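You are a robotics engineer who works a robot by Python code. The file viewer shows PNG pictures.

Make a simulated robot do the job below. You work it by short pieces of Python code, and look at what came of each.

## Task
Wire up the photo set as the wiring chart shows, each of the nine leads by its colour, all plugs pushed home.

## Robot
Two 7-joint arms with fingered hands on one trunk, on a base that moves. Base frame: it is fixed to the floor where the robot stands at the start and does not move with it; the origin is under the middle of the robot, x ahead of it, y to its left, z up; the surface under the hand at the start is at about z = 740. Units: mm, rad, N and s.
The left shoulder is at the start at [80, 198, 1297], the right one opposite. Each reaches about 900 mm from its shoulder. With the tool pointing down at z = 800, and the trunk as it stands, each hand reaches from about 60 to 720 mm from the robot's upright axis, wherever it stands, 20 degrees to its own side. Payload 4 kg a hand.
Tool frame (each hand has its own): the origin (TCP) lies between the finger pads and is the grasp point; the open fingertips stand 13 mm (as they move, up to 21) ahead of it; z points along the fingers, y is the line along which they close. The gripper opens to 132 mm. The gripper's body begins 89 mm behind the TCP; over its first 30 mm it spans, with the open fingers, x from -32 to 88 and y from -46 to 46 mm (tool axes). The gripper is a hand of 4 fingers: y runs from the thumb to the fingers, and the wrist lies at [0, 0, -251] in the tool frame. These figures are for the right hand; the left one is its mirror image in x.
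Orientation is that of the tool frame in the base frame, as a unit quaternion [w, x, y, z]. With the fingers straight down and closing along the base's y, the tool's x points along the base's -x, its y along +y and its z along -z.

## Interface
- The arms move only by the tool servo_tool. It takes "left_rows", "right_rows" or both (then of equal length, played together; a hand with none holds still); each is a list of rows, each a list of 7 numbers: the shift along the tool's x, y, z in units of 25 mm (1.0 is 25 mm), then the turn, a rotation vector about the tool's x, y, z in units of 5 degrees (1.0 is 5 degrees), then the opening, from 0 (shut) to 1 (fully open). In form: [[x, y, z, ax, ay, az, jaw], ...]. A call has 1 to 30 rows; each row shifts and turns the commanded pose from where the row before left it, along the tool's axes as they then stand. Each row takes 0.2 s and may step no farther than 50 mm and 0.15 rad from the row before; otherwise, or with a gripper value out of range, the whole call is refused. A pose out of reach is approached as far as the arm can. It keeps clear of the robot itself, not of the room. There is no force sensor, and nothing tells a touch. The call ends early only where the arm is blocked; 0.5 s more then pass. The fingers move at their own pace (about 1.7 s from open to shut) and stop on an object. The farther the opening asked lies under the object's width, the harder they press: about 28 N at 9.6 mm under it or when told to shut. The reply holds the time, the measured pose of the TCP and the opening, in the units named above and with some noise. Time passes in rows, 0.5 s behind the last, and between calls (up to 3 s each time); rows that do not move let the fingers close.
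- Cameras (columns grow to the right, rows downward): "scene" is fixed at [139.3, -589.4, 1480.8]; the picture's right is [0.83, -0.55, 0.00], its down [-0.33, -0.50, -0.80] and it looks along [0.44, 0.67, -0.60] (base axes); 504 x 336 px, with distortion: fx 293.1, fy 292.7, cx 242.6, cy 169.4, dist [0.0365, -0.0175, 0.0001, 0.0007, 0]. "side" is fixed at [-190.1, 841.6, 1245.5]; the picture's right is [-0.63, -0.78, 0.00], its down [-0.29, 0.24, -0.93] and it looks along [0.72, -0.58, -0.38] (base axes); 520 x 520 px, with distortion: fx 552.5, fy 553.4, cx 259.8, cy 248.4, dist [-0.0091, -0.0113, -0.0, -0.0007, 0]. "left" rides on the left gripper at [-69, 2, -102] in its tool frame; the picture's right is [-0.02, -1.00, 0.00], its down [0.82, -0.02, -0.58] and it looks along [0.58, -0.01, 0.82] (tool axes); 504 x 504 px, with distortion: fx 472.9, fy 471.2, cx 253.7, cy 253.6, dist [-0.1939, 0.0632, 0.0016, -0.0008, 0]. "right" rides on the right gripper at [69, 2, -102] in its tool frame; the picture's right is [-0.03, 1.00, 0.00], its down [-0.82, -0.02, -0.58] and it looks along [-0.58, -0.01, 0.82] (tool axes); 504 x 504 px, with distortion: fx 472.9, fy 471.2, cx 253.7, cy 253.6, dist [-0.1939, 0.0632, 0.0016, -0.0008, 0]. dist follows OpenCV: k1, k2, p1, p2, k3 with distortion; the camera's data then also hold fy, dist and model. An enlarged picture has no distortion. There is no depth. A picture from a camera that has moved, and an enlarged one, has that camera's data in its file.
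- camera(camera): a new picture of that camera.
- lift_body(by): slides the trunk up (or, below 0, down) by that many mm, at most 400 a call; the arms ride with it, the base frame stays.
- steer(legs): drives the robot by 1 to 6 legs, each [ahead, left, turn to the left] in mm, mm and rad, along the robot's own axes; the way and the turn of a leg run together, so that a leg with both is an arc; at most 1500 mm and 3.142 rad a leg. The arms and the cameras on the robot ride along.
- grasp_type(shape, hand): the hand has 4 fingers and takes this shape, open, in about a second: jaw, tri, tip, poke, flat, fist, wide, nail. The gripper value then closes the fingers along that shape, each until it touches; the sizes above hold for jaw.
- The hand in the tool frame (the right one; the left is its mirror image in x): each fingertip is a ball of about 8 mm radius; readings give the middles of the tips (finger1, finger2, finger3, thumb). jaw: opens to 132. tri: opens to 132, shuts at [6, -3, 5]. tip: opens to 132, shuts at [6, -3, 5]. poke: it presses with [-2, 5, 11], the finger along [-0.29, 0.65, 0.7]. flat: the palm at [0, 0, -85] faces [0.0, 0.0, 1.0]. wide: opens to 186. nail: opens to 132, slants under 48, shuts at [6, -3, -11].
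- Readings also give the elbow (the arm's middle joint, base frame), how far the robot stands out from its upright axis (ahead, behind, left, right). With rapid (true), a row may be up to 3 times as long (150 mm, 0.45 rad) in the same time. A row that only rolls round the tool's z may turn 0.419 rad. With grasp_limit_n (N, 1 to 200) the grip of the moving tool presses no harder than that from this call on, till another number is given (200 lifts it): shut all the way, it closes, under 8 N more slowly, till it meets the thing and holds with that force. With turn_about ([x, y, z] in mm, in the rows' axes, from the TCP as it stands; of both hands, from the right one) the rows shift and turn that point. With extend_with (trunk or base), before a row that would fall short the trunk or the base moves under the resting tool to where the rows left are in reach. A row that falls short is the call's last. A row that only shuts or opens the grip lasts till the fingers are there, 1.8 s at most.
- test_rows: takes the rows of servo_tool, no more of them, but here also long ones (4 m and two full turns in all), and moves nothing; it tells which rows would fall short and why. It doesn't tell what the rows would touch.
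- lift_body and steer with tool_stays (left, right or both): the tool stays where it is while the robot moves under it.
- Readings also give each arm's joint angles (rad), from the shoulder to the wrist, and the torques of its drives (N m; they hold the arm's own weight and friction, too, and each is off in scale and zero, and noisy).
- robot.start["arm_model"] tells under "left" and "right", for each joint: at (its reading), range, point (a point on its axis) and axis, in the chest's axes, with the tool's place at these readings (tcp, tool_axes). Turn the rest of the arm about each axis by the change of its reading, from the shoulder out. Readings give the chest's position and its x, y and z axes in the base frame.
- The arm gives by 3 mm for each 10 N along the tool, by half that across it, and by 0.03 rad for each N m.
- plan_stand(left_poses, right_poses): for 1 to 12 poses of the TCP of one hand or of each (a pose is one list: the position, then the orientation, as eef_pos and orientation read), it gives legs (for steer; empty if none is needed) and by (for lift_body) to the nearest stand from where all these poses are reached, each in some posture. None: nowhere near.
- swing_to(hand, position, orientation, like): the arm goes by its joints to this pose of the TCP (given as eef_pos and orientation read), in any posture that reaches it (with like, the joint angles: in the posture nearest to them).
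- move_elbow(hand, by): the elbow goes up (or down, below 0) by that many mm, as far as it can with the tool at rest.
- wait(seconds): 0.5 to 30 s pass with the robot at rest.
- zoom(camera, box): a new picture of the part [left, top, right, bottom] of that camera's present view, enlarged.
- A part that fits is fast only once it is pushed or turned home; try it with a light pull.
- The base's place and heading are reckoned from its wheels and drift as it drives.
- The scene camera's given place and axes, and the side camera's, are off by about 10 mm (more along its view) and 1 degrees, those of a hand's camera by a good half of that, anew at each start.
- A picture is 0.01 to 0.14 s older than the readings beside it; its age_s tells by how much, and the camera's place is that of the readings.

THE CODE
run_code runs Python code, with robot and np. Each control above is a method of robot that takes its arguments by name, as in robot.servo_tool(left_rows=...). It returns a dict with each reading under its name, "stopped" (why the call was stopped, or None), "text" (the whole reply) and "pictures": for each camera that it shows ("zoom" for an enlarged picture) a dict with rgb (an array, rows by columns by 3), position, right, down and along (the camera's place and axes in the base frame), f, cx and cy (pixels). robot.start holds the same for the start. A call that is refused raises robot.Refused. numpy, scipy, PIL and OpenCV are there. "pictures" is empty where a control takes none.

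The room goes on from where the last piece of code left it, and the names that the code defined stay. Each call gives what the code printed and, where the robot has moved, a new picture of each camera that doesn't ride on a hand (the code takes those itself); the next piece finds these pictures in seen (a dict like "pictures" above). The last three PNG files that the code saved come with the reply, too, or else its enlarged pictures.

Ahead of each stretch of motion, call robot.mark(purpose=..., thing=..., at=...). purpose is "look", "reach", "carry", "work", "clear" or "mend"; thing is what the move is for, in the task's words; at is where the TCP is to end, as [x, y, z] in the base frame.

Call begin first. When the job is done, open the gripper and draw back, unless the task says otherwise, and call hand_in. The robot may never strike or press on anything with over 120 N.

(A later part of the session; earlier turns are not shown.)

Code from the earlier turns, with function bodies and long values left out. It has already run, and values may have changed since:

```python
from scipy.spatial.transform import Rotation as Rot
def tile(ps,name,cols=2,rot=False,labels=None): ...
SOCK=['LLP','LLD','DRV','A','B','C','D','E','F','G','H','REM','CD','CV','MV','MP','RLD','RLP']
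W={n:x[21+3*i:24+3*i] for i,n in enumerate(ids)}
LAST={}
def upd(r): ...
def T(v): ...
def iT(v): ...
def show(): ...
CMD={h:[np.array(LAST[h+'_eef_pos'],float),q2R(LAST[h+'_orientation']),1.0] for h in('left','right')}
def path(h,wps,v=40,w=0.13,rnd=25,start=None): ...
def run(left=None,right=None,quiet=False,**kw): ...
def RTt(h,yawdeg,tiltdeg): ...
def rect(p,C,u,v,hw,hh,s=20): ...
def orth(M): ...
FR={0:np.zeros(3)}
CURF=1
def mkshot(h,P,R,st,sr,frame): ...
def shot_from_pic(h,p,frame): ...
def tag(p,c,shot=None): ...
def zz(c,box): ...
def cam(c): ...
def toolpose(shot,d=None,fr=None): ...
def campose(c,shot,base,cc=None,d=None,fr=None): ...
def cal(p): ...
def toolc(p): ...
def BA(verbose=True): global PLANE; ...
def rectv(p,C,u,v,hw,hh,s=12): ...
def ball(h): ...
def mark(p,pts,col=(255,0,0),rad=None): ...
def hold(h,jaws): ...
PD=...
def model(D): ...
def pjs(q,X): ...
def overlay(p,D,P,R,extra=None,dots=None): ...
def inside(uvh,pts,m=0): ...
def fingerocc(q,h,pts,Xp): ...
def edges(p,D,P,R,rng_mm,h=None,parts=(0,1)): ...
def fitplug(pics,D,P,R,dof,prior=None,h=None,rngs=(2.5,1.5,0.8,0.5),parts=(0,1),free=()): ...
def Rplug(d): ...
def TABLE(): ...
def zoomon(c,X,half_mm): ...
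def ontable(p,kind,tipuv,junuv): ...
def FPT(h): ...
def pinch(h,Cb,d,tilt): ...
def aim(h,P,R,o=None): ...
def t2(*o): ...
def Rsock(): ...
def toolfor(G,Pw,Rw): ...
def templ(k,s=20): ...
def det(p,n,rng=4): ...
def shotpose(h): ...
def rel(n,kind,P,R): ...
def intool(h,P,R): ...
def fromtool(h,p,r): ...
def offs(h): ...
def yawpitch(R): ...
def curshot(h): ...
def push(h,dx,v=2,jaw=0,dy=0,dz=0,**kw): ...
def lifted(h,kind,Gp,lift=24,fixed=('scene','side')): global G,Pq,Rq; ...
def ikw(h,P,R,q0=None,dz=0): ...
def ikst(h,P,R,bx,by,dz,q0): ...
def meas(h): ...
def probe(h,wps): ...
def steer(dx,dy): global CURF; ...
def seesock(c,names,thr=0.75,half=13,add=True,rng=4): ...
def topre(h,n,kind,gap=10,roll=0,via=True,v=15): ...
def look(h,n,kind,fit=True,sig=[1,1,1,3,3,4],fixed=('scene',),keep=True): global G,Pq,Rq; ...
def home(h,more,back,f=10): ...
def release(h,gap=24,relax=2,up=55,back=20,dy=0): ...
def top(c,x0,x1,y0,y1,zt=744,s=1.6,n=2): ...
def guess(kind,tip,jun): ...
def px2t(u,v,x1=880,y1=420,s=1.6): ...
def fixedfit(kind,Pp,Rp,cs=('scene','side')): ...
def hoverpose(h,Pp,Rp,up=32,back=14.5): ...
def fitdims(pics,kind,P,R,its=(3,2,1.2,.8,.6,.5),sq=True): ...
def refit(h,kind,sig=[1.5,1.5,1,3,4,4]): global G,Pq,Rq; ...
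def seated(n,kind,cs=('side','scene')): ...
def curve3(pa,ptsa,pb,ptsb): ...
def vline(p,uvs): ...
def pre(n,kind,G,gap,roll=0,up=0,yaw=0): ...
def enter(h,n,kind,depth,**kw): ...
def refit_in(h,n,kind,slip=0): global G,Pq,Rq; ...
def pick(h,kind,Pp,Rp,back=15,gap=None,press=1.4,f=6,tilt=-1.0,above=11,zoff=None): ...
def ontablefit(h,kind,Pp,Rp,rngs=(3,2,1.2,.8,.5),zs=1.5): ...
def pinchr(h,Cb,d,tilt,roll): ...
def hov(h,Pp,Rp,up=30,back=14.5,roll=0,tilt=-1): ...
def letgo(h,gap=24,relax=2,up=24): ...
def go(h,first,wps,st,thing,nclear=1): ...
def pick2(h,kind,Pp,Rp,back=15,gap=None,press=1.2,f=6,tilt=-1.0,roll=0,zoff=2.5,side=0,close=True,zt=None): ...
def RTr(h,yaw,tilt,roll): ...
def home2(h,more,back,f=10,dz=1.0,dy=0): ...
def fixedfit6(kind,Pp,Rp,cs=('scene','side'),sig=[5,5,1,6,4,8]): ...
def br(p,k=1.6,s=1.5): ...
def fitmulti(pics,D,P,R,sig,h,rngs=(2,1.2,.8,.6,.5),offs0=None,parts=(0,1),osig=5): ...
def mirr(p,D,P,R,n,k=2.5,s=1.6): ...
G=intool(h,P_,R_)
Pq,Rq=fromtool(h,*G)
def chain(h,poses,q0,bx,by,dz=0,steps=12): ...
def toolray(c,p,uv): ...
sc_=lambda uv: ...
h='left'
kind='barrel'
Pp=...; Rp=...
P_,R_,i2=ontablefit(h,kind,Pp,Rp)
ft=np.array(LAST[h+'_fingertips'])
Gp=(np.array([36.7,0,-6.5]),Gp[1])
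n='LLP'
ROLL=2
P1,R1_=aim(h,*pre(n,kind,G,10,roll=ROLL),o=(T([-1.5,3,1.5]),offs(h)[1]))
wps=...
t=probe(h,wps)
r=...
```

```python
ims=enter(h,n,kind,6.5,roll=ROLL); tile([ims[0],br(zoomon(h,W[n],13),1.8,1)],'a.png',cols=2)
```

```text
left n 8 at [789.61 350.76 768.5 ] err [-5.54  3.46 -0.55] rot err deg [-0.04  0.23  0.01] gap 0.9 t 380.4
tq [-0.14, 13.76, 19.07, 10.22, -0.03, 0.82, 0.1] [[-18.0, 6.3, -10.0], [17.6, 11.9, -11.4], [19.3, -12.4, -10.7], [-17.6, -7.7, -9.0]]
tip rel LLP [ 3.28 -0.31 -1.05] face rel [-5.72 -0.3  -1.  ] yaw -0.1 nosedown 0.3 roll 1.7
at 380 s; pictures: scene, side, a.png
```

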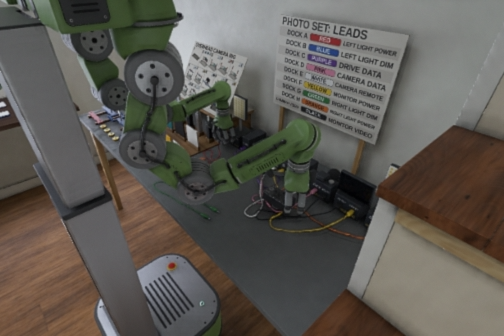

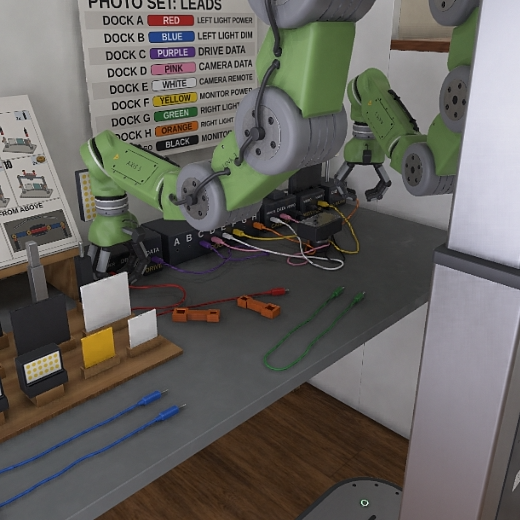

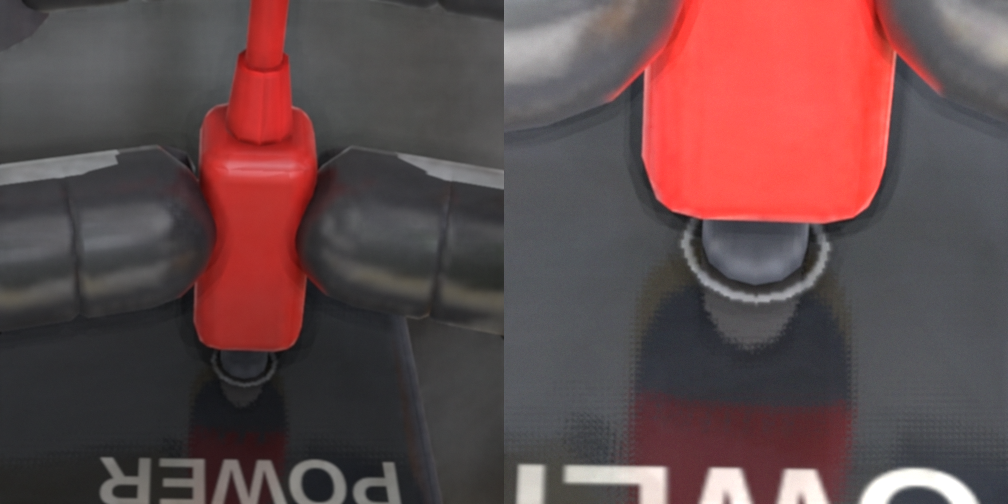

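```python
ims=home2(h,10.5,9.5,f=9,dz=1.5); tile([br(i,1.3,1) for i in ims],'a.png',cols=2)
Pb1,Rb1=guess('jack',(479,471),(480,521)); Pb1,Rb1,i1=fixedfit('jack',Pb1,Rb1)
Pb2,Rb2=guess('jack',(433,473),(435,523)); Pb2,Rb2,i2=fixedfit('jack',Pb2,Rb2)
Pg1,Rg1=guess('jack',(501,10),(491,59)); Pg1,Rg1,i3=fixedfit('jack',Pg1,Rg1)
Pg2,Rg2=guess('jack',(457,2),(447,51)); Pg2,Rg2,i4=fixedfit('jack',Pg2,Rg2)
tile([br(i,1.3,.75) for i in i1+i2+i3+i4],'b.png',cols=4)
```

```text
left n 6 at [796.83 352.39 770.4 ] err [-8.82  5.13 -0.15] rot err deg [0.08 0.34 0.01] gap 0.3 t 381.8
[[-18.0, 6.3, -10.0], [18.2, 11.3, -11.2], [19.3, -12.4, -10.7], [-17.6, -7.7, -9.0]] tq [-0.67, 18.11, 23.39, 12.74, -0.08, 2.37, 0.13]
left n 5 at [795.3  351.35 770.1 ] err [-0.84  4.05  1.05] rot err deg [-0.05  0.12  0.13] gap 0.2 t 382.9
[[-18.0, 6.3, -10.0], [18.2, 11.3, -11.2], [19.3, -12.4, -10.7], [-17.6, -7.7, -9.0]] tq [-0.56, 10.71, 16.47, 8.28, 0.7, -0.24, 0.13]
fit d [ 4.06  0.63 -0.   -0.   -0.   -1.92] sd [0.1  0.18 0.01 0.01 0.01 0.7 ] n [0, 113] medres 0.99
plug [479.84 481.68 744.8 ] yaw -92.8 nosedown -0.0 roll -0.0
fit d [ 3.69  1.29  0.   -0.   -0.   -1.6 ] sd [0.1  0.18 0.01 0.01 0.01 0.67] n [5, 113] medres 0.98
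plug [434.73 484.02 744.8 ] yaw -93.7 nosedown -0.0 roll -0.0
fit d [ 2.64 -0.21  0.    0.   -0.    0.  ] sd [0.17 0.12 0.01 0.01 0.01 0.45] n [73, 84] medres 0.68
plug [498.38  21.83 744.8 ] yaw -78.2 nosedown -0.0 roll 0.0
fit d [ 3.69 -0.52  0.    0.   -0.   -0.08] sd [0.18 0.11 0.01 0.01 0.01 0.41] n [77, 85] medres 0.61
plug [454.28  12.74 744.8 ] yaw -78.3 nosedown -0.0 roll 0.0
at 383 s; pictures: scene, side, a.png, b.png
```

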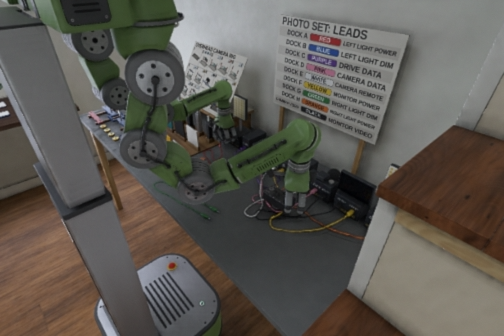

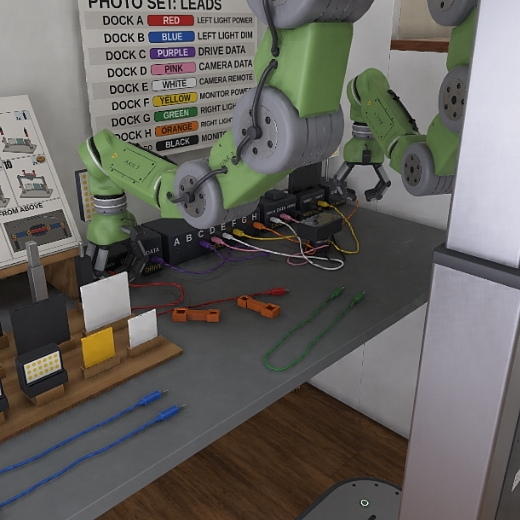

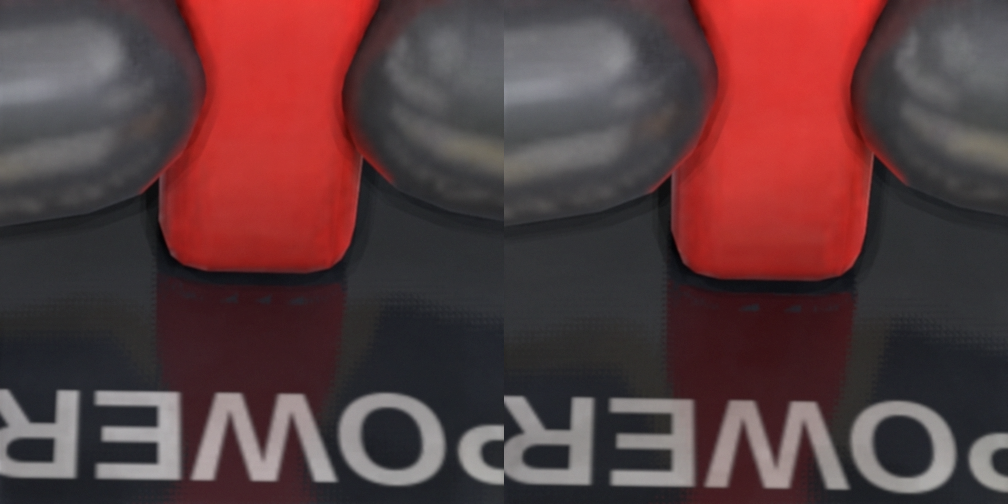

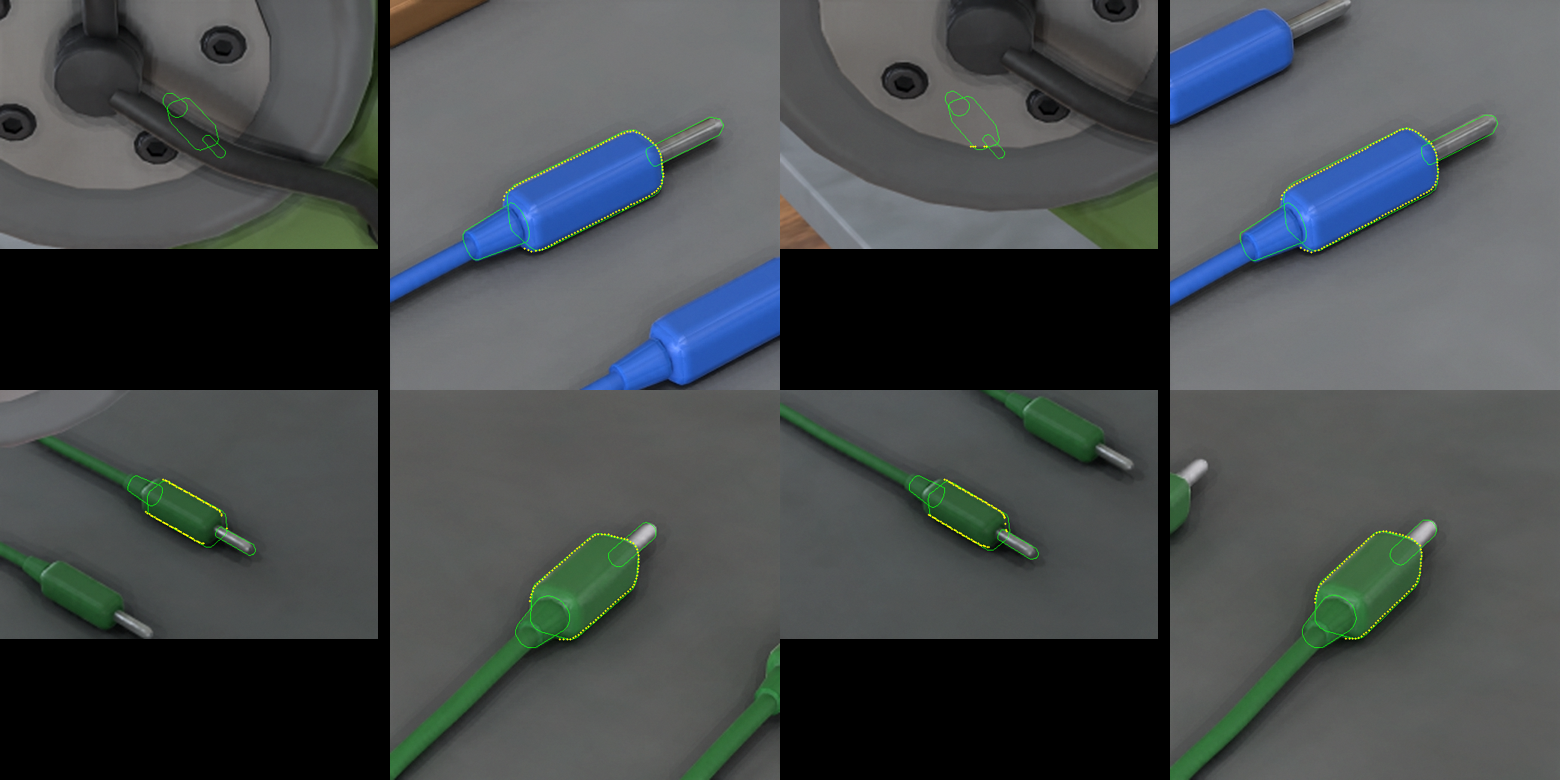

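```python
ql=np.array(LAST['left_joint angles']); qr=np.array(LAST['right_joint angles'])
for bx,by,dz in((145,215,0),(140,220,-60),(135,225,-100)):
    print('stand',bx,by,dz)
    chain('left',[('m',[560,400,800],-60),('b1',[481.5,515,737],-93),('b2',[437,517,737],-94),('m',[520,300,780],-60),('LLD',[806,308,769],0)],ql,bx,by,dz)
    chain('right',[('m',[560,0,800],-60),('g1',[487,73,737],-78),('g2',[448,45,737],-78),('G',[790,-27,769],0)],qr,bx,by,dz)
def pq(h,P,yaw): 
    x,y,z,w=Rot.from_matrix(RTt(h,yaw,0)).as_quat(); return [float(v) for v in T(P)]+[w,x,y,z]
r_=robot.plan_stand(left_poses=[pq('left',[481.5,515,737],-93),pq('left',[437,517,737],-94),pq('left',[806,308,769],0)],right_poses=[pq('right',[487,73,737],-78),pq('right',[448,45,737],-78),pq('right',[790,-27,769],0)]); print(r_['text'])
```

```text
stand 145 215 0
left m [560, 400, 800] -60 [-0.04 -0.31  0.63  1.57  0.93 -2.43 -1.65] 0.0
left b1 [481.5, 515, 737] -93 [ 0.38 -0.38  0.35  1.77  0.76 -2.17 -2.82] 0.0
left b2 [437, 517, 737] -94 [ 0.46 -0.49  0.34  1.88  0.74 -2.14 -2.93] 0.0
left m [520, 300, 780] -60 [-0.36 -0.38  0.61  1.6   0.86 -2.33 -1.4 ] 0.0
left LLD [806, 308, 769] 0 [-0.18  1.13 -0.21  0.33  0.43 -1.47 -0.97] 4.6
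right m [560, 0, 800] -60 [ 0.05 -0.23  0.47  1.68  2.16  2.5   1.58] 0.0
right g1 [487, 73, 737] -78 [-0.21 -0.34  0.24  1.86  2.37  2.19  2.37] 0.0
right g2 [448, 45, 737] -78 [-0.13 -0.47  0.24  1.97  2.39  2.15  2.31] 0.0
right G [790, -27, 769] 0 [ 0.08  0.82 -0.01  0.64  2.6   1.75  0.95] 0.0
stand 140 220 -60
left m [560, 400, 800] -60 [-0.05 -0.41  0.94  1.47  1.13 -2.68 -1.44] 0.0
left b1 [481.5, 515, 737] -93 [ 0.36 -0.41  0.47  1.85  0.98 -2.49 -2.58] 0.0
left b2 [437, 517, 737] -94 [ 0.43 -0.52  0.44  1.99  0.96 -2.47 -2.68] 0.0
left m [520, 300, 780] -60 [-0.37 -0.47  0.9   1.53  1.04 -2.57 -1.21] 0.0
left LLD [806, 308, 769] 0 [-0.18  0.91  0.12  0.47  0.57 -1.81 -0.82] 0.0
right m [560, 0, 800] -60 [ 0.06 -0.3   0.74  1.62  1.84  2.86  1.26] 0.0
right g1 [487, 73, 737] -78 [-0.19 -0.31  0.26  2.01  2.11  2.56  2.09] 0.0
right g2 [448, 45, 737] -78 [-0.1  -0.44  0.25  2.13  2.14  2.52  2.03] 0.0
right G [790, -27, 769] 0 [0.09 0.77 0.08 0.81 2.46 2.03 0.81] 0.0
stand 135 225 -100
left m [560, 400, 800] -60 [-0.06 -0.5   1.22  1.31  1.21 -2.77 -1.35] 0.0
left b1 [481.5, 515, 737] -93 [ 0.34 -0.46  0.65  1.83  1.17 -2.73 -2.36] 0.0
left b2 [437, 517, 737] -94 [ 0.4  -0.57  0.61  1.98  1.16 -2.72 -2.45] 0.0
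left m [520, 300, 780] -60 [-0.38 -0.56  1.17  1.39  1.12 -2.67 -1.12] 0.0
left LLD [806, 308, 769] 0 [-0.19  0.88  0.26  0.44  0.63 -1.93 -0.76] 0.0
right m [560, 0, 800] -60 [ 0.08 -0.46  1.15  1.37  1.84  2.86  1.24] 0.0
right g1 [487, 73, 737] -78 [-0.17 -0.46  0.62  1.87  1.95  2.75  1.91] 0.0
right g2 [448, 45, 737] -78 [-0.08 -0.59  0.6   2.01  1.98  2.71  1.85] 0.0
right G [790, -27, 769] 0 [0.09 0.71 0.31 0.69 2.41 2.12 0.75] 0.0
legs: []
by: -100.0
at 383 s; pictures: scene, side
```

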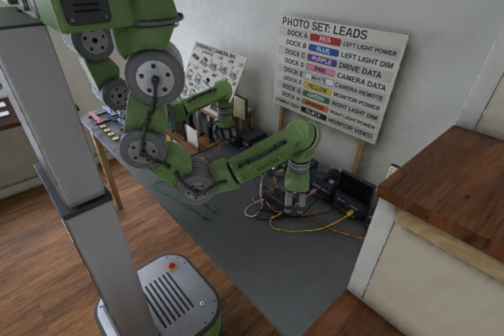

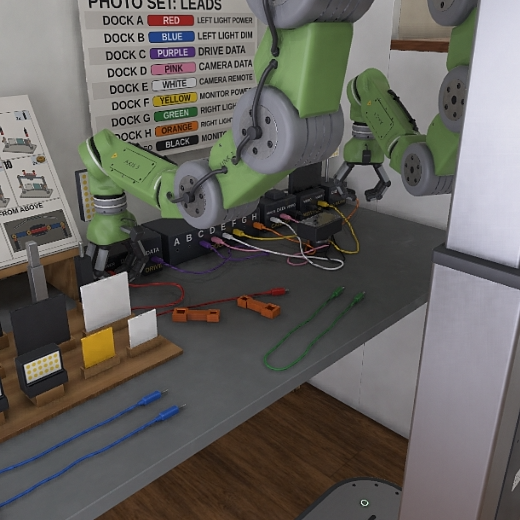

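```python
first,w0,st=letgo('left',gap=19,relax=1.5); g=19/132
wl=w0+[(T([760,315,850]),RTt('left',-10,0),g,25),(T([595,280,882]),RTr('left',-65,0,-3),g,32)]
wr=[(T([600,-5,860]),RTt('right',-78,0),14/132,22)]
print(probe('left',wl),probe('right',wr))
robot.mark(purpose='clear',thing='red plug in left light POWER',at=wl[-1][0].tolist())
r=run(left=first+path('left',wl,start=st),right=path('right',wr))
def lift(dz):
    z0=LAST['chest position'][2]; r=upd(robot.lift_body(by=dz))
    for h_ in CMD: CMD[h_][0]=CMD[h_][0]+[0,0,dz]
    print('chest',r['chest position'],'was',z0,'stopped',r['stopped'],'err',[iT(np.array(r[h_+'_eef_pos'])-CMD[h_][0]) for h_ in CMD]); return r
if not r['stopped']:
    robot.mark(purpose='reach',thing='blue and green leads',at=T([492,344,822]).tolist())
    r=steer(-103,64)
    if not r['stopped']: r=lift(-60)
    show()
tile(seated('LLP','barrel')+seated('MP','barrel'),'a.png')
```

```text
every row is in reach every row is in reach
left n 17 at [593.24 282.98 883.1 ] err [-1.76  2.98  1.1 ] rot err deg [-0.    0.03  0.23] gap 19.2 t 386.8
right n 17 at [599.09   0.79 861.6 ] err [-0.91  5.79  1.6 ] rot err deg [-0.23 -0.26  0.19] gap 14.4 t 386.8
base [138.82 221.3 ] heading 0.114 stopped None err [array([-2.23,  4.97,  2.2 ]), array([-0.75,  5.84,  1.7 ])]
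chest [116.6, 235.7, 1245.4] was 1303.0 stopped None err [array([-1.16,  2.74,  0.9 ]), array([-0.13,  5.06,  1.3 ])]
left [486.96 349.14 822.9 ] x [ 0.43 -0.9  -0.  ] z [-0.05 -0.02 -1.  ] gap 19.2 q [-0.24 -0.66  1.07  1.61  1.35 -2.88 -1.14]
right [493.57  66.48 801.3 ] x [-0.21  0.98 -0.  ] z [ 0. -0. -1.] gap 14.4 q [-0.15 -0.53  0.75  1.82  1.91  2.79  1.85]
t 389.9 stopped None base [114.3, 234.9, 0.114] chest [116.6, 235.7, 1245.4]
at 390 s; pictures: scene, side, a.png
```

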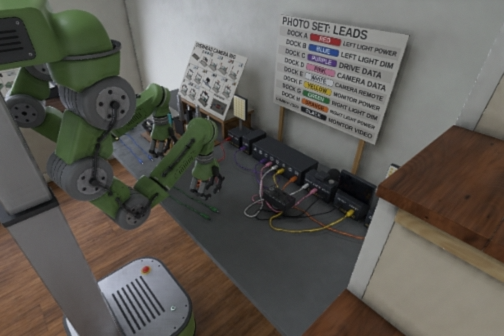

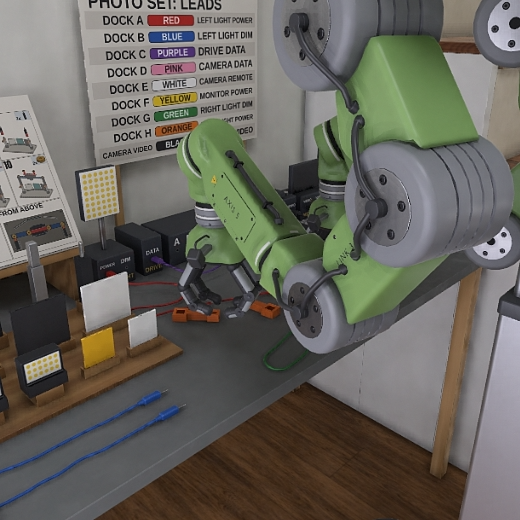

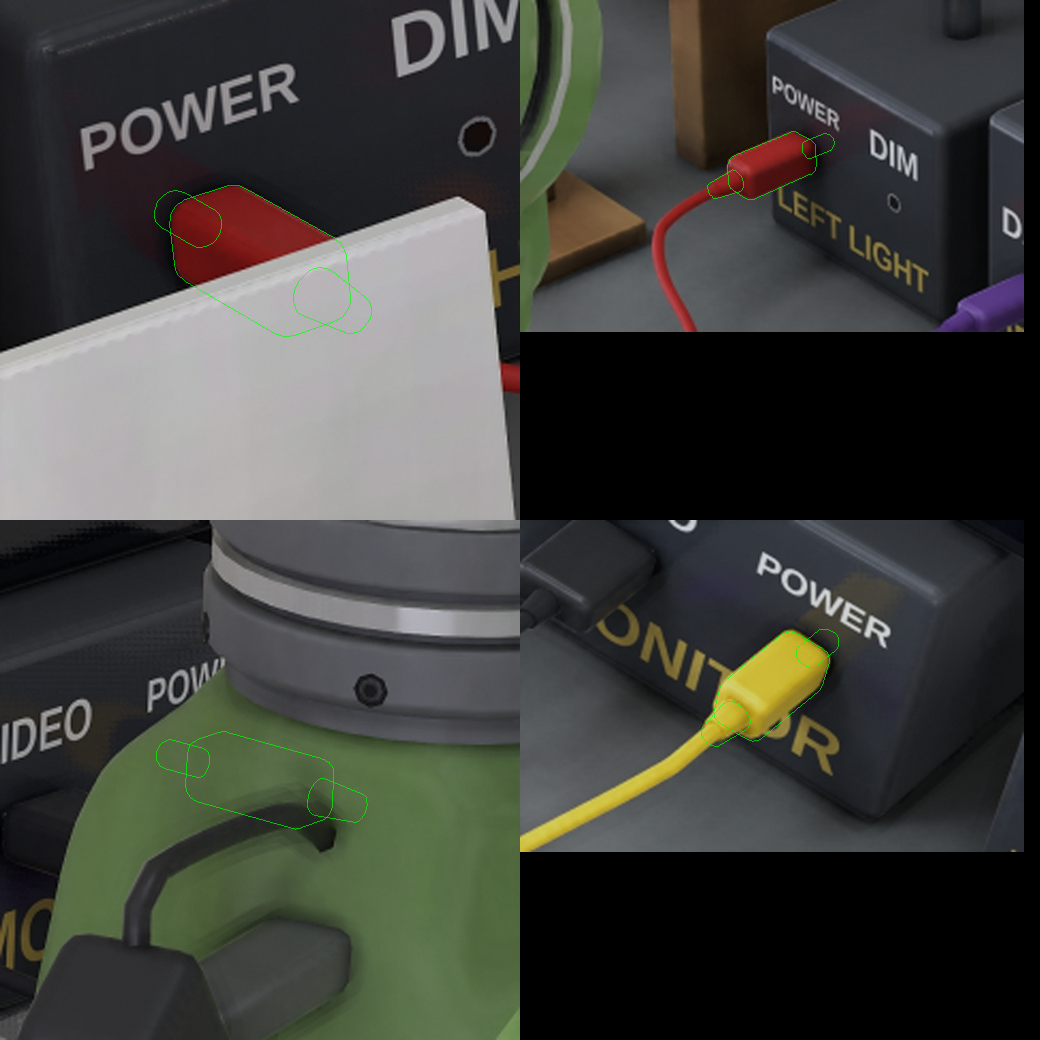

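```python
PhL,RhL=aim('left',*hov('left',Pb1,Rb1,up=30,back=15,roll=-3.5,tilt=1))
PhR,RhR=aim('right',*hov('right',Pg1,Rg1,up=28,back=35,roll=0,tilt=0.5))
wl=[(PhL+T([-3,-25,22]),RhL,19/132,28),(PhL,RhL,19/132,12)]; wr=[(PhR,RhR,13/132,10)]
tl,tr=probe('left',wl),probe('right',wr); print(tl,tr)
if tl.startswith('every') and tr.startswith('every'):
    robot.mark(purpose='reach',thing='far plugs of the blue lead (left hand) and green lead (right hand)',at=PhL.tolist())
    r=run(left=path('left',wl),right=path('right',wr))
    for h_ in('left','right'): print(r[h_+'_joint torques'],r[h_+'_joint angles'])
    PL,RL,iL=ontablefit('left','jack',Pb1,Rb1); PR,RR,iR=ontablefit('right','jack',Pg1,Rg1)
    tile([iL[0],cam('left'),br(iR[0],1.4,1),cam('right')],'a.png')
```

```text
every row is in reach every row is in reach
left n 10 at [481.42 514.81 766.8 ] err [-0.79  2.07  1.59] rot err deg [ 0.05 -0.1   0.22] gap 19.2 t 393.1
right n 10 at [487.96  74.13 762.1 ] err [-0.42  4.51 -0.84] rot err deg [ 0.17 -0.08  0.58] gap 14.2 t 393.1
[-0.49, 4.63, 14.03, 8.69, -0.11, 0.08, 0.13] [0.333, -0.588, 0.908, 1.576, 1.028, -2.566, -2.499]
[0.11, 4.4, 8.23, 5.93, 0.07, 0.01, 0.04] [-0.175, -0.504, 0.623, 1.84, 2.107, 2.56, 2.084]
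fit d [-1.02 -1.86  0.    0.    0.    0.42] sd [0.11 0.05 0.01 0.01 0.01 0.18] n [159] medres 0.39
fit d [-1.28 -0.01  1.49  0.    0.   -0.09] sd [0.48 0.04 0.57 0.01 0.01 0.17] n [158] medres 0.14
plug [478.09 484.08 746.29] yaw -92.5 nosedown 0.0 roll -0.0 bench seems at 741.3
fit d [-3.51 -2.54  0.    0.   -0.    0.24] sd [0.11 0.04 0.01 0.01 0.01 0.16] n [144] medres 0.16
fit d [-0.71  0.04  0.7  -0.   -0.    0.01] sd [0.58 0.05 0.59 0.01 0.01 0.16] n [145] medres 0.13
plug [495.08  25.46 745.5 ] yaw -78.0 nosedown -0.0 roll 0.0 bench seems at 740.5
at 393 s; pictures: scene, side, a.png
```

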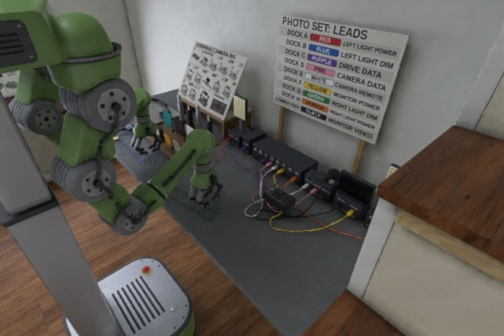

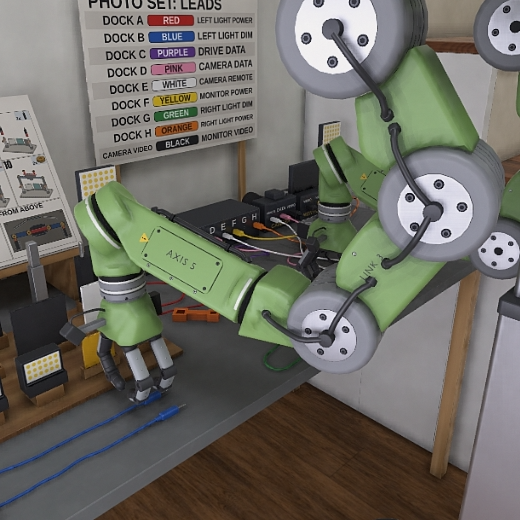

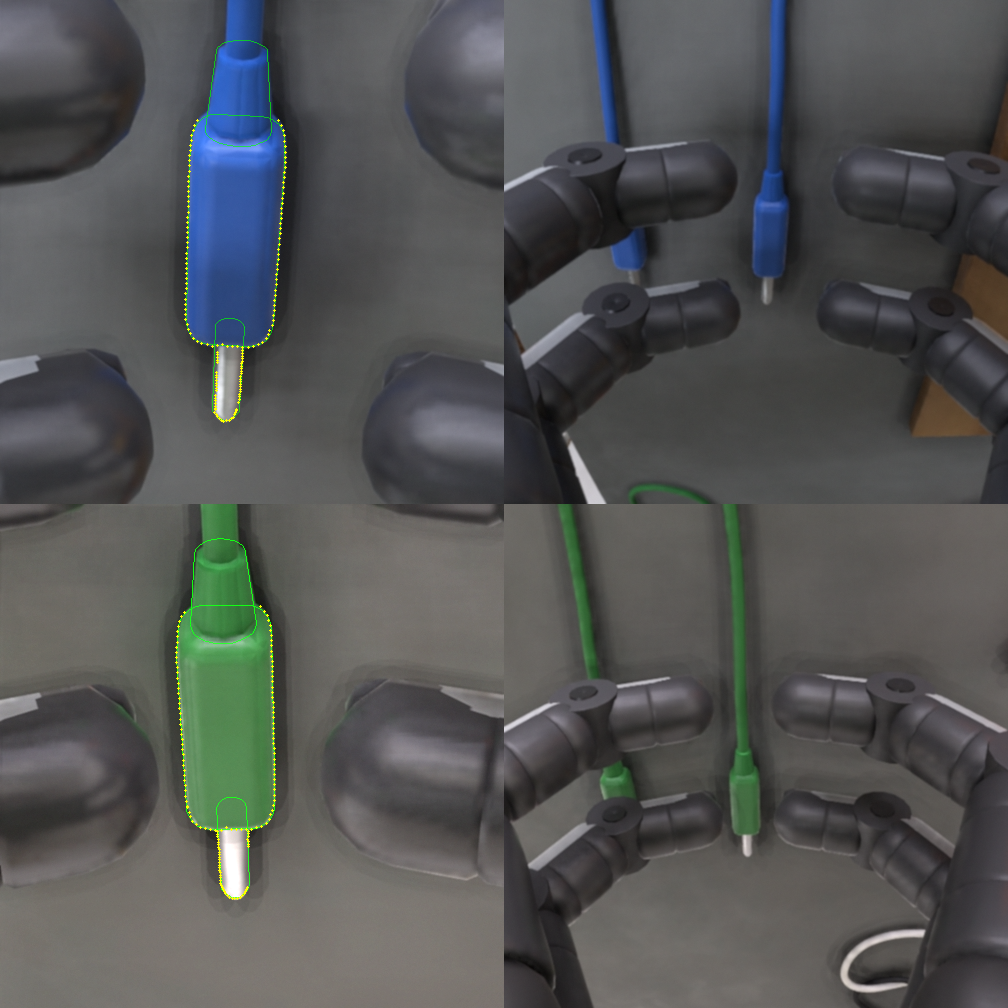

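```python
def pickpose(h,kind,Pp,Rp,back,gp,press,tilt,roll,zoff):
    Cb=Pp-back*Rp[:,0]; Cb[2]=748.7+36*max(np.sin(np.radians(tilt)),0)-press+(gp/2+7.6)*abs(np.sin(np.radians(roll)))
    Pw,Rw=pinchr(h,Cb,Rp[:,0],tilt,roll); P,R=aim(h,Pw,Rw); P[2]=Pw[2]-zoff; g=gp/132
    Pb=Pp.copy(); Pb[2]=740+PD[kind]['H']/2
    return path(h,[(P+[0,0,10],R,g,12),(P,R,g,6)]),(Rw.T@(Pb-Pw-[0,0,press]),Rw.T@Rp),Pw
pl,GpL,PwL=pickpose('left','jack',PL,RL,15,19,0.9,1,-3.5,0.3)
pr,GpR,PwR=pickpose('right','jack',PR,RR,33.5,13,1.2,0.5,0,-0.8)
robot.mark(purpose='reach',thing='far plugs of the blue lead (left hand) and green lead (right hand)',at=PwL.tolist())
r=run(left=pl,right=pr,grasp_limit_n=6)
for h_ in('left','right'): print(r[h_+'_joint torques'],ball(h_)[2])
a=zoomon('left',PL-25*RL[:,0],42); b=zoomon('right',PR-35*RR[:,0],45)
P_,R_,i1=ontablefit('left','jack',PL,RL); print(intool('left',P_,R_)[0],GpL[0]); P_,R_,i2=ontablefit('right','jack',PR,RR); print(intool('right',P_,R_)[0],GpR[0])
tile([a,br(b,1.4,1),i1[0],br(i2[0],1.4,1)],'a.png')
```

```text
left n 5 at [479.25 518.87 738.4 ] err [-0.49  3.05  1.12] rot err deg [ 0.   -0.17 -0.17] gap 19.3 t 394.3
right n 5 at [485.52  76.6  737.  ] err [0.06 4.31 0.14] rot err deg [-0.23  0.06  0.2 ] gap 14.2 t 394.3
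[-0.27, 4.19, 13.41, 8.52, -0.11, 0.07, 0.14] 749.2340374990624
[0.33, 3.6, 7.28, 6.45, -0.02, -0.08, 0.08] 747.7223432825366
fit d [-0.17 -0.11  0.    0.    0.   -0.1 ] sd [0.12 0.05 0.01 0.01 0.01 0.17] n [142] medres 0.34
fit d [-1.15 -0.06  1.01  0.    0.   -0.13] sd [0.46 0.05 0.42 0.01 0.01 0.17] n [130] medres 0.16
plug [477.99 485.41 745.81] yaw -92.7 nosedown 0.0 roll 0.0 bench seems at 740.8
[32.6  -0.09 -6.84] [32.9  -0.33 -5.98]
fit d [ 1.79  0.28  0.   -0.   -0.   -0.  ] sd [0.12 0.04 0.01 0.01 0.01 0.16] n [136] medres 0.22
fit d [-0.9   0.03  0.71 -0.   -0.    0.01] sd [0.62 0.05 0.48 0.01 0.01 0.16] n [136] medres 0.21
plug [495.56  24.65 745.51] yaw -78.0 nosedown -0.0 roll -0.0 bench seems at 740.5
[-52.13   0.19  -7.72] [-51.46  -0.    -7.29]
at 394 s; pictures: scene, side, a.png
```

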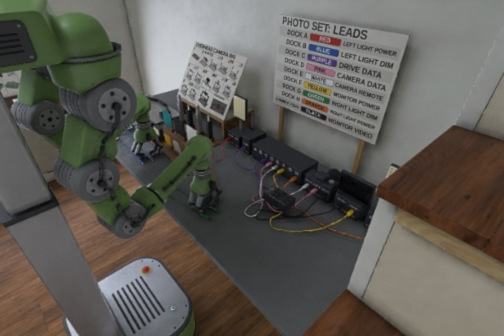

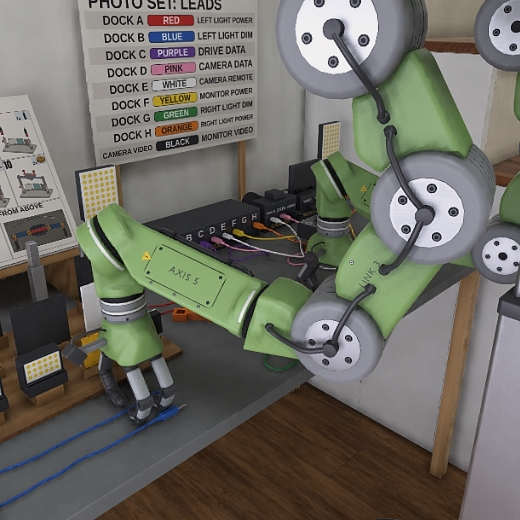

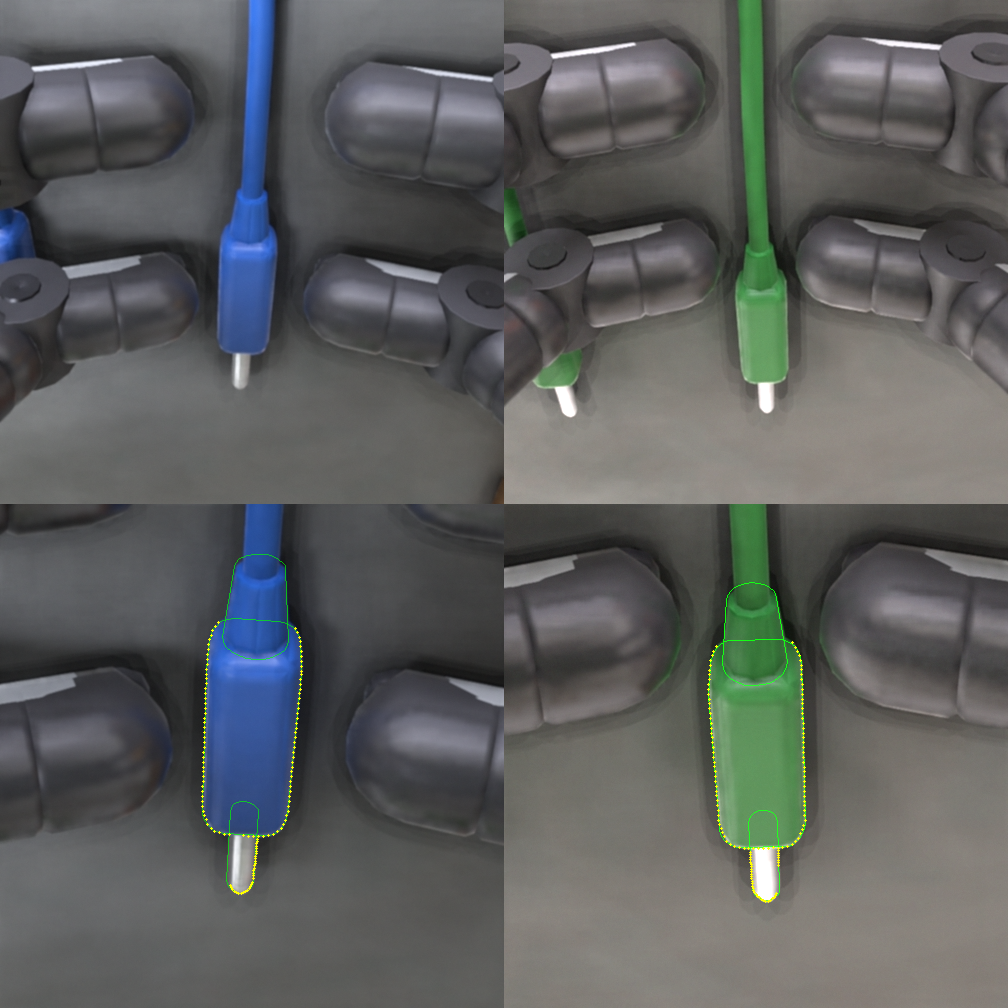

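```python
r=run(left=hold('left',[0,0,0,0]),right=hold('right',[0,0,0,0]),quiet=True,grasp_limit_n=6)
for h_ in('left','right'): print(r[h_+'_fingertips'])
a=zoomon('left',PL-25*RL[:,0],42); b=zoomon('right',PR-35*RR[:,0],45)
fl=np.array(r['left_fingertips']); fr_=np.array(r['right_fingertips']); GG={}
if 19<fl[1,1]-fl[2,1]<25 and fr_[1,1]-fr_[2,1]<19:
    robot.mark(purpose='carry',thing='far plugs of the blue and green leads',at=(CMD['left'][0]+[0,0,22]).tolist())
    r=run(**{h_:path(h_,[(CMD[h_][0]+[0,0,22],CMD[h_][1],0)],v=7.5) for h_ in('left','right')})
    out=[]
    for h_,Gp in(('left',(np.array([32.7,0,-7.2]),GpL[1])),('right',(np.array([-53,0,-7.8]),GpR[1]))):
        print(r[h_+'_fingertips']); Pq,Rq=fromtool(h_,*Gp); pz=zoomon(h_,Pq-10*Rq[:,0],28)
        Pq,Rq,ims=fitplug([pz],PD['jack'],Pq,Rq,[1.5,1.5,1,4,5,4],h=h_,rngs=(2.5,1.5,0.8,0.5,0.5)); GG[h_]=intool(h_,Pq,Rq); print(h_,GG[h_][0],yawpitch(Rq))
        out+=ims+[br(overlay(zoomon(c,Pq-10*Rq[:,0],36),PD['jack'],Pq,Rq),1.4,1) for c in('scene','side')]
    tile(out,'a.png',cols=3)
else: tile([a,b],'a.png')
```

```text
[[-18.0, 5.3, -9.7], [17.9, 9.8, -12.0], [17.3, -10.5, -10.9], [-18.3, -7.3, -10.2]]
[[17.4, 5.3, -9.2], [-17.7, 8.3, -10.9], [-18.2, -6.8, -10.9], [17.9, -8.0, -10.5]]
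left n 5 at [478.11 517.58 760.4 ] err [-1.64  1.77  1.12] rot err deg [ 0.   -0.17 -0.17] gap 0.0 t 397.9
right n 5 at [485.33  76.73 760.2 ] err [-0.12  4.44  1.34] rot err deg [-0.31 -0.02  0.2 ] gap 0.3 t 397.9
[[-18.0, 5.3, -9.7], [17.9, 9.8, -12.0], [17.3, -10.5, -10.9], [-18.3, -7.3, -10.2]]
fit d [ 0.14  0.86  1.17 -1.08 -3.45 -0.05] sd [0.58 0.06 0.51 1.79 0.72 0.2 ] n [85] medres 0.26
left [32.86 -0.79 -8.42] yaw -92.9 nosedown -3.5 roll -1.0
[[17.4, 5.3, -9.2], [-18.3, 9.1, -10.8], [-17.9, -7.2, -9.2], [17.9, -8.0, -10.5]]
fit d [-1.16  0.79 -1.02  0.15 -1.6   0.9 ] sd [0.77 0.06 0.58 2.41 0.67 0.27] n [111] medres 0.16
right [-51.83   0.79  -6.79] yaw -77.5 nosedown -2.1 roll -0.0
at 398 s; pictures: scene, side, a.png
```

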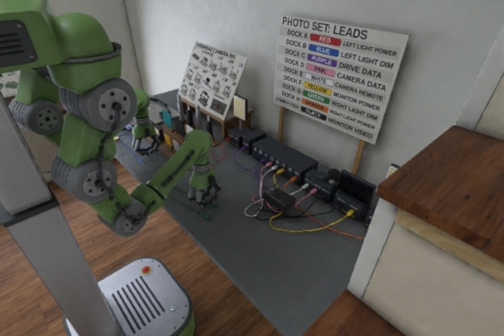

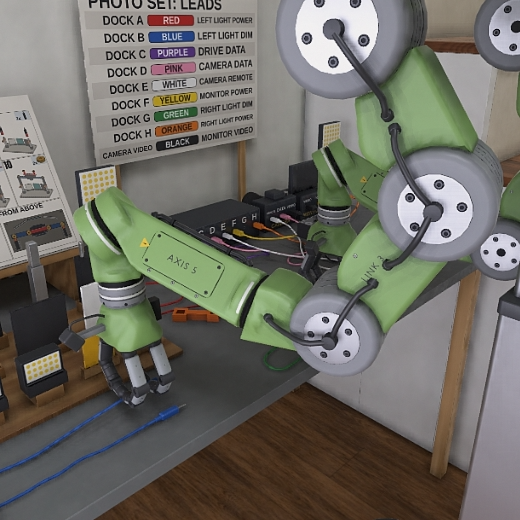

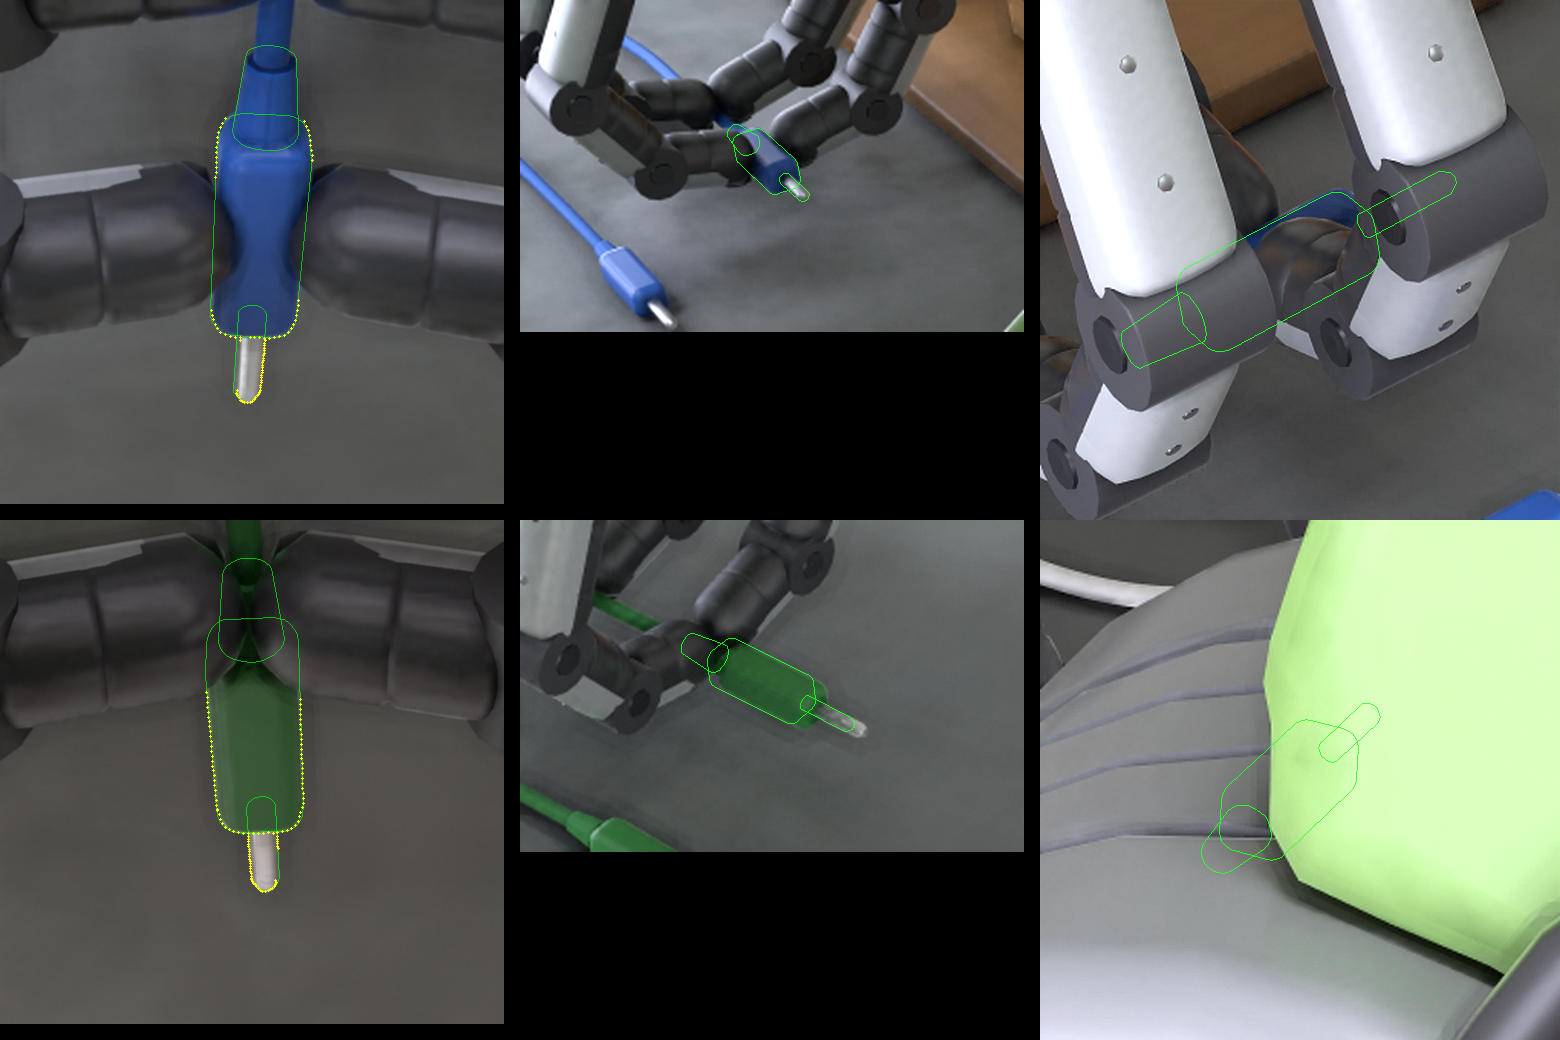

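```python
PLp,RLp=aim('left',*pre('LLD','jack',GG['left'],11,roll=6),o=(T([-1.5,3,1]),offs('left')[1]))
PRp,RRp=aim('right',*pre('G','jack',GG['right'],11,roll=0),o=(T([0,4.5,2]),offs('right')[1]))
wl=[(T([488,400,772]),RTr('left',-88,0,-2),0,22),(T([520,305,783]),RTr('left',-65,-1,0),0,22),(T([620,297,792]),RTr('left',-25,-2,3),0,22),(T([738,304,790]),RTr('left',0,-2.5,7),0,22),(PLp+T([-8,0,2]),RLp,0,14),(PLp,RLp,0,6)]
wr=[(T([525,-15,783]),RTr('right',-62,0,0),0,18),(T([600,18,795]),RTr('right',-25,-1,0),0,18),(T([728,22,792]),RTr('right',-3,-1.5,0),0,18),(PRp+T([-8,2,10]),RRp,0,14),(PRp+T([-6,0,1]),RRp,0,7),(PRp,RRp,0,6)]
tl,tr=probe('left',wl),probe('right',wr); print(tl,tr,iT(PLp),iT(PRp),len(path('left',wl)),len(path('right',wr)))
if tl.startswith('every') and tr.startswith('every'):
    robot.mark(purpose='carry',thing='blue plug to left light DIM (left hand), green plug to dock G (right hand)',at=PLp.tolist())
    r=run(left=path('left',wl),right=path('right',wr))
    for h_ in('left','right'): print(r[h_+'_fingertips'],r[h_+'_joint angles'],r[h_+'_joint torques'])
    seesock('left',SOCK,rng=7); seesock('right',SOCK,rng=7); BA(False); print(FR[CURF])
    out=[]
    for h_,n_ in(('left','LLD'),('right','G')):
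        Pq,Rq=fromtool(h_,*GG[h_]); pz=zoomon(h_,Pq-10*Rq[:,0],28)
        Pq,Rq,ims=fitplug([pz],PD['jack'],Pq,Rq,[1,1,1,3,5,4],h=h_,rngs=(2,1.2,0.8,0.5,0.5)); rel(n_,'jack',Pq,Rq); print(intool(h_,Pq,Rq)[0],'was',GG[h_][0]); GG[h_]=intool(h_,Pq,Rq)
        out+=ims+[mirr(zoomon(h_,W[n_]-6*Rq[:,0],24),PD['jack'],Pq,Rq,n_,2,1),br(overlay(zoomon('scene',Pq-10*Rq[:,0],40),PD['jack'],Pq,Rq),1.4,1)]
    tile(out,'a.png',cols=3)
```

```text
every row is in reach every row is in reach [774.78 305.15 768.65] [753.05 -30.19 768.88] 27 26
left n 27 at [775.04 309.29 771.  ] err [0.26 4.14 2.35] rot err deg [ 0.12 -0.05  0.02] gap 0.0 t 404.4
right n 27 at [754.19 -25.21 768.5 ] err [ 1.14  4.97 -0.38] rot err deg [-0.44  0.04  0.33] gap 0.3 t 404.4
[[-18.0, 5.3, -9.7], [17.9, 9.8, -12.0], [17.3, -10.5, -10.9], [-18.3, -7.3, -10.2]] [-0.229, 0.702, 0.435, 0.38, 0.56, -1.911, -0.728] [-0.15, 17.12, 18.48, 8.29, -0.02, 0.03, 0.16]
[[17.4, 5.3, -9.2], [-18.3, 9.1, -10.8], [-17.9, -7.2, -9.2], [17.9, -8.0, -10.5]] [0.098, 0.447, 0.487, 0.766, 2.407, 2.122, 0.768] [0.11, 17.13, 11.95, 6.64, -0.08, 0.03, 0.04]
left sockets score(dy,dz): LLP:- LLD:0.92(1.6,-1.1) DRV:-
right sockets score(dy,dz): E:- F:- G:0.92(0.7,-2.6) H:- REM:-
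[ 2.63 -3.36  0.  ]
fit d [-0.23 -0.04  0.2  -0.55 -0.33 -0.12] sd [0.53 0.06 0.51 1.86 1.06 0.23] n [92] medres 0.19
tip rel LLD [-7.94 -1.5   1.12] face rel [-21.94  -1.55   1.08] yaw 0.2 nosedown -0.2 roll 5.6
[32.62 -0.74 -8.61] was [32.86 -0.79 -8.42]
fit d [ 0.27  0.18  0.13 -0.1  -0.54  0.3 ] sd [0.71 0.05 0.58 1.32 0.69 0.23] n [121] medres 0.2
tip rel G [-7.05 -1.19 -1.9 ] face rel [-21.05  -1.33  -2.01] yaw 0.6 nosedown -0.5 roll -0.2
[-52.1    0.98  -6.92] was [-51.83   0.79  -6.79]
at 404 s; pictures: scene, side, a.png
```

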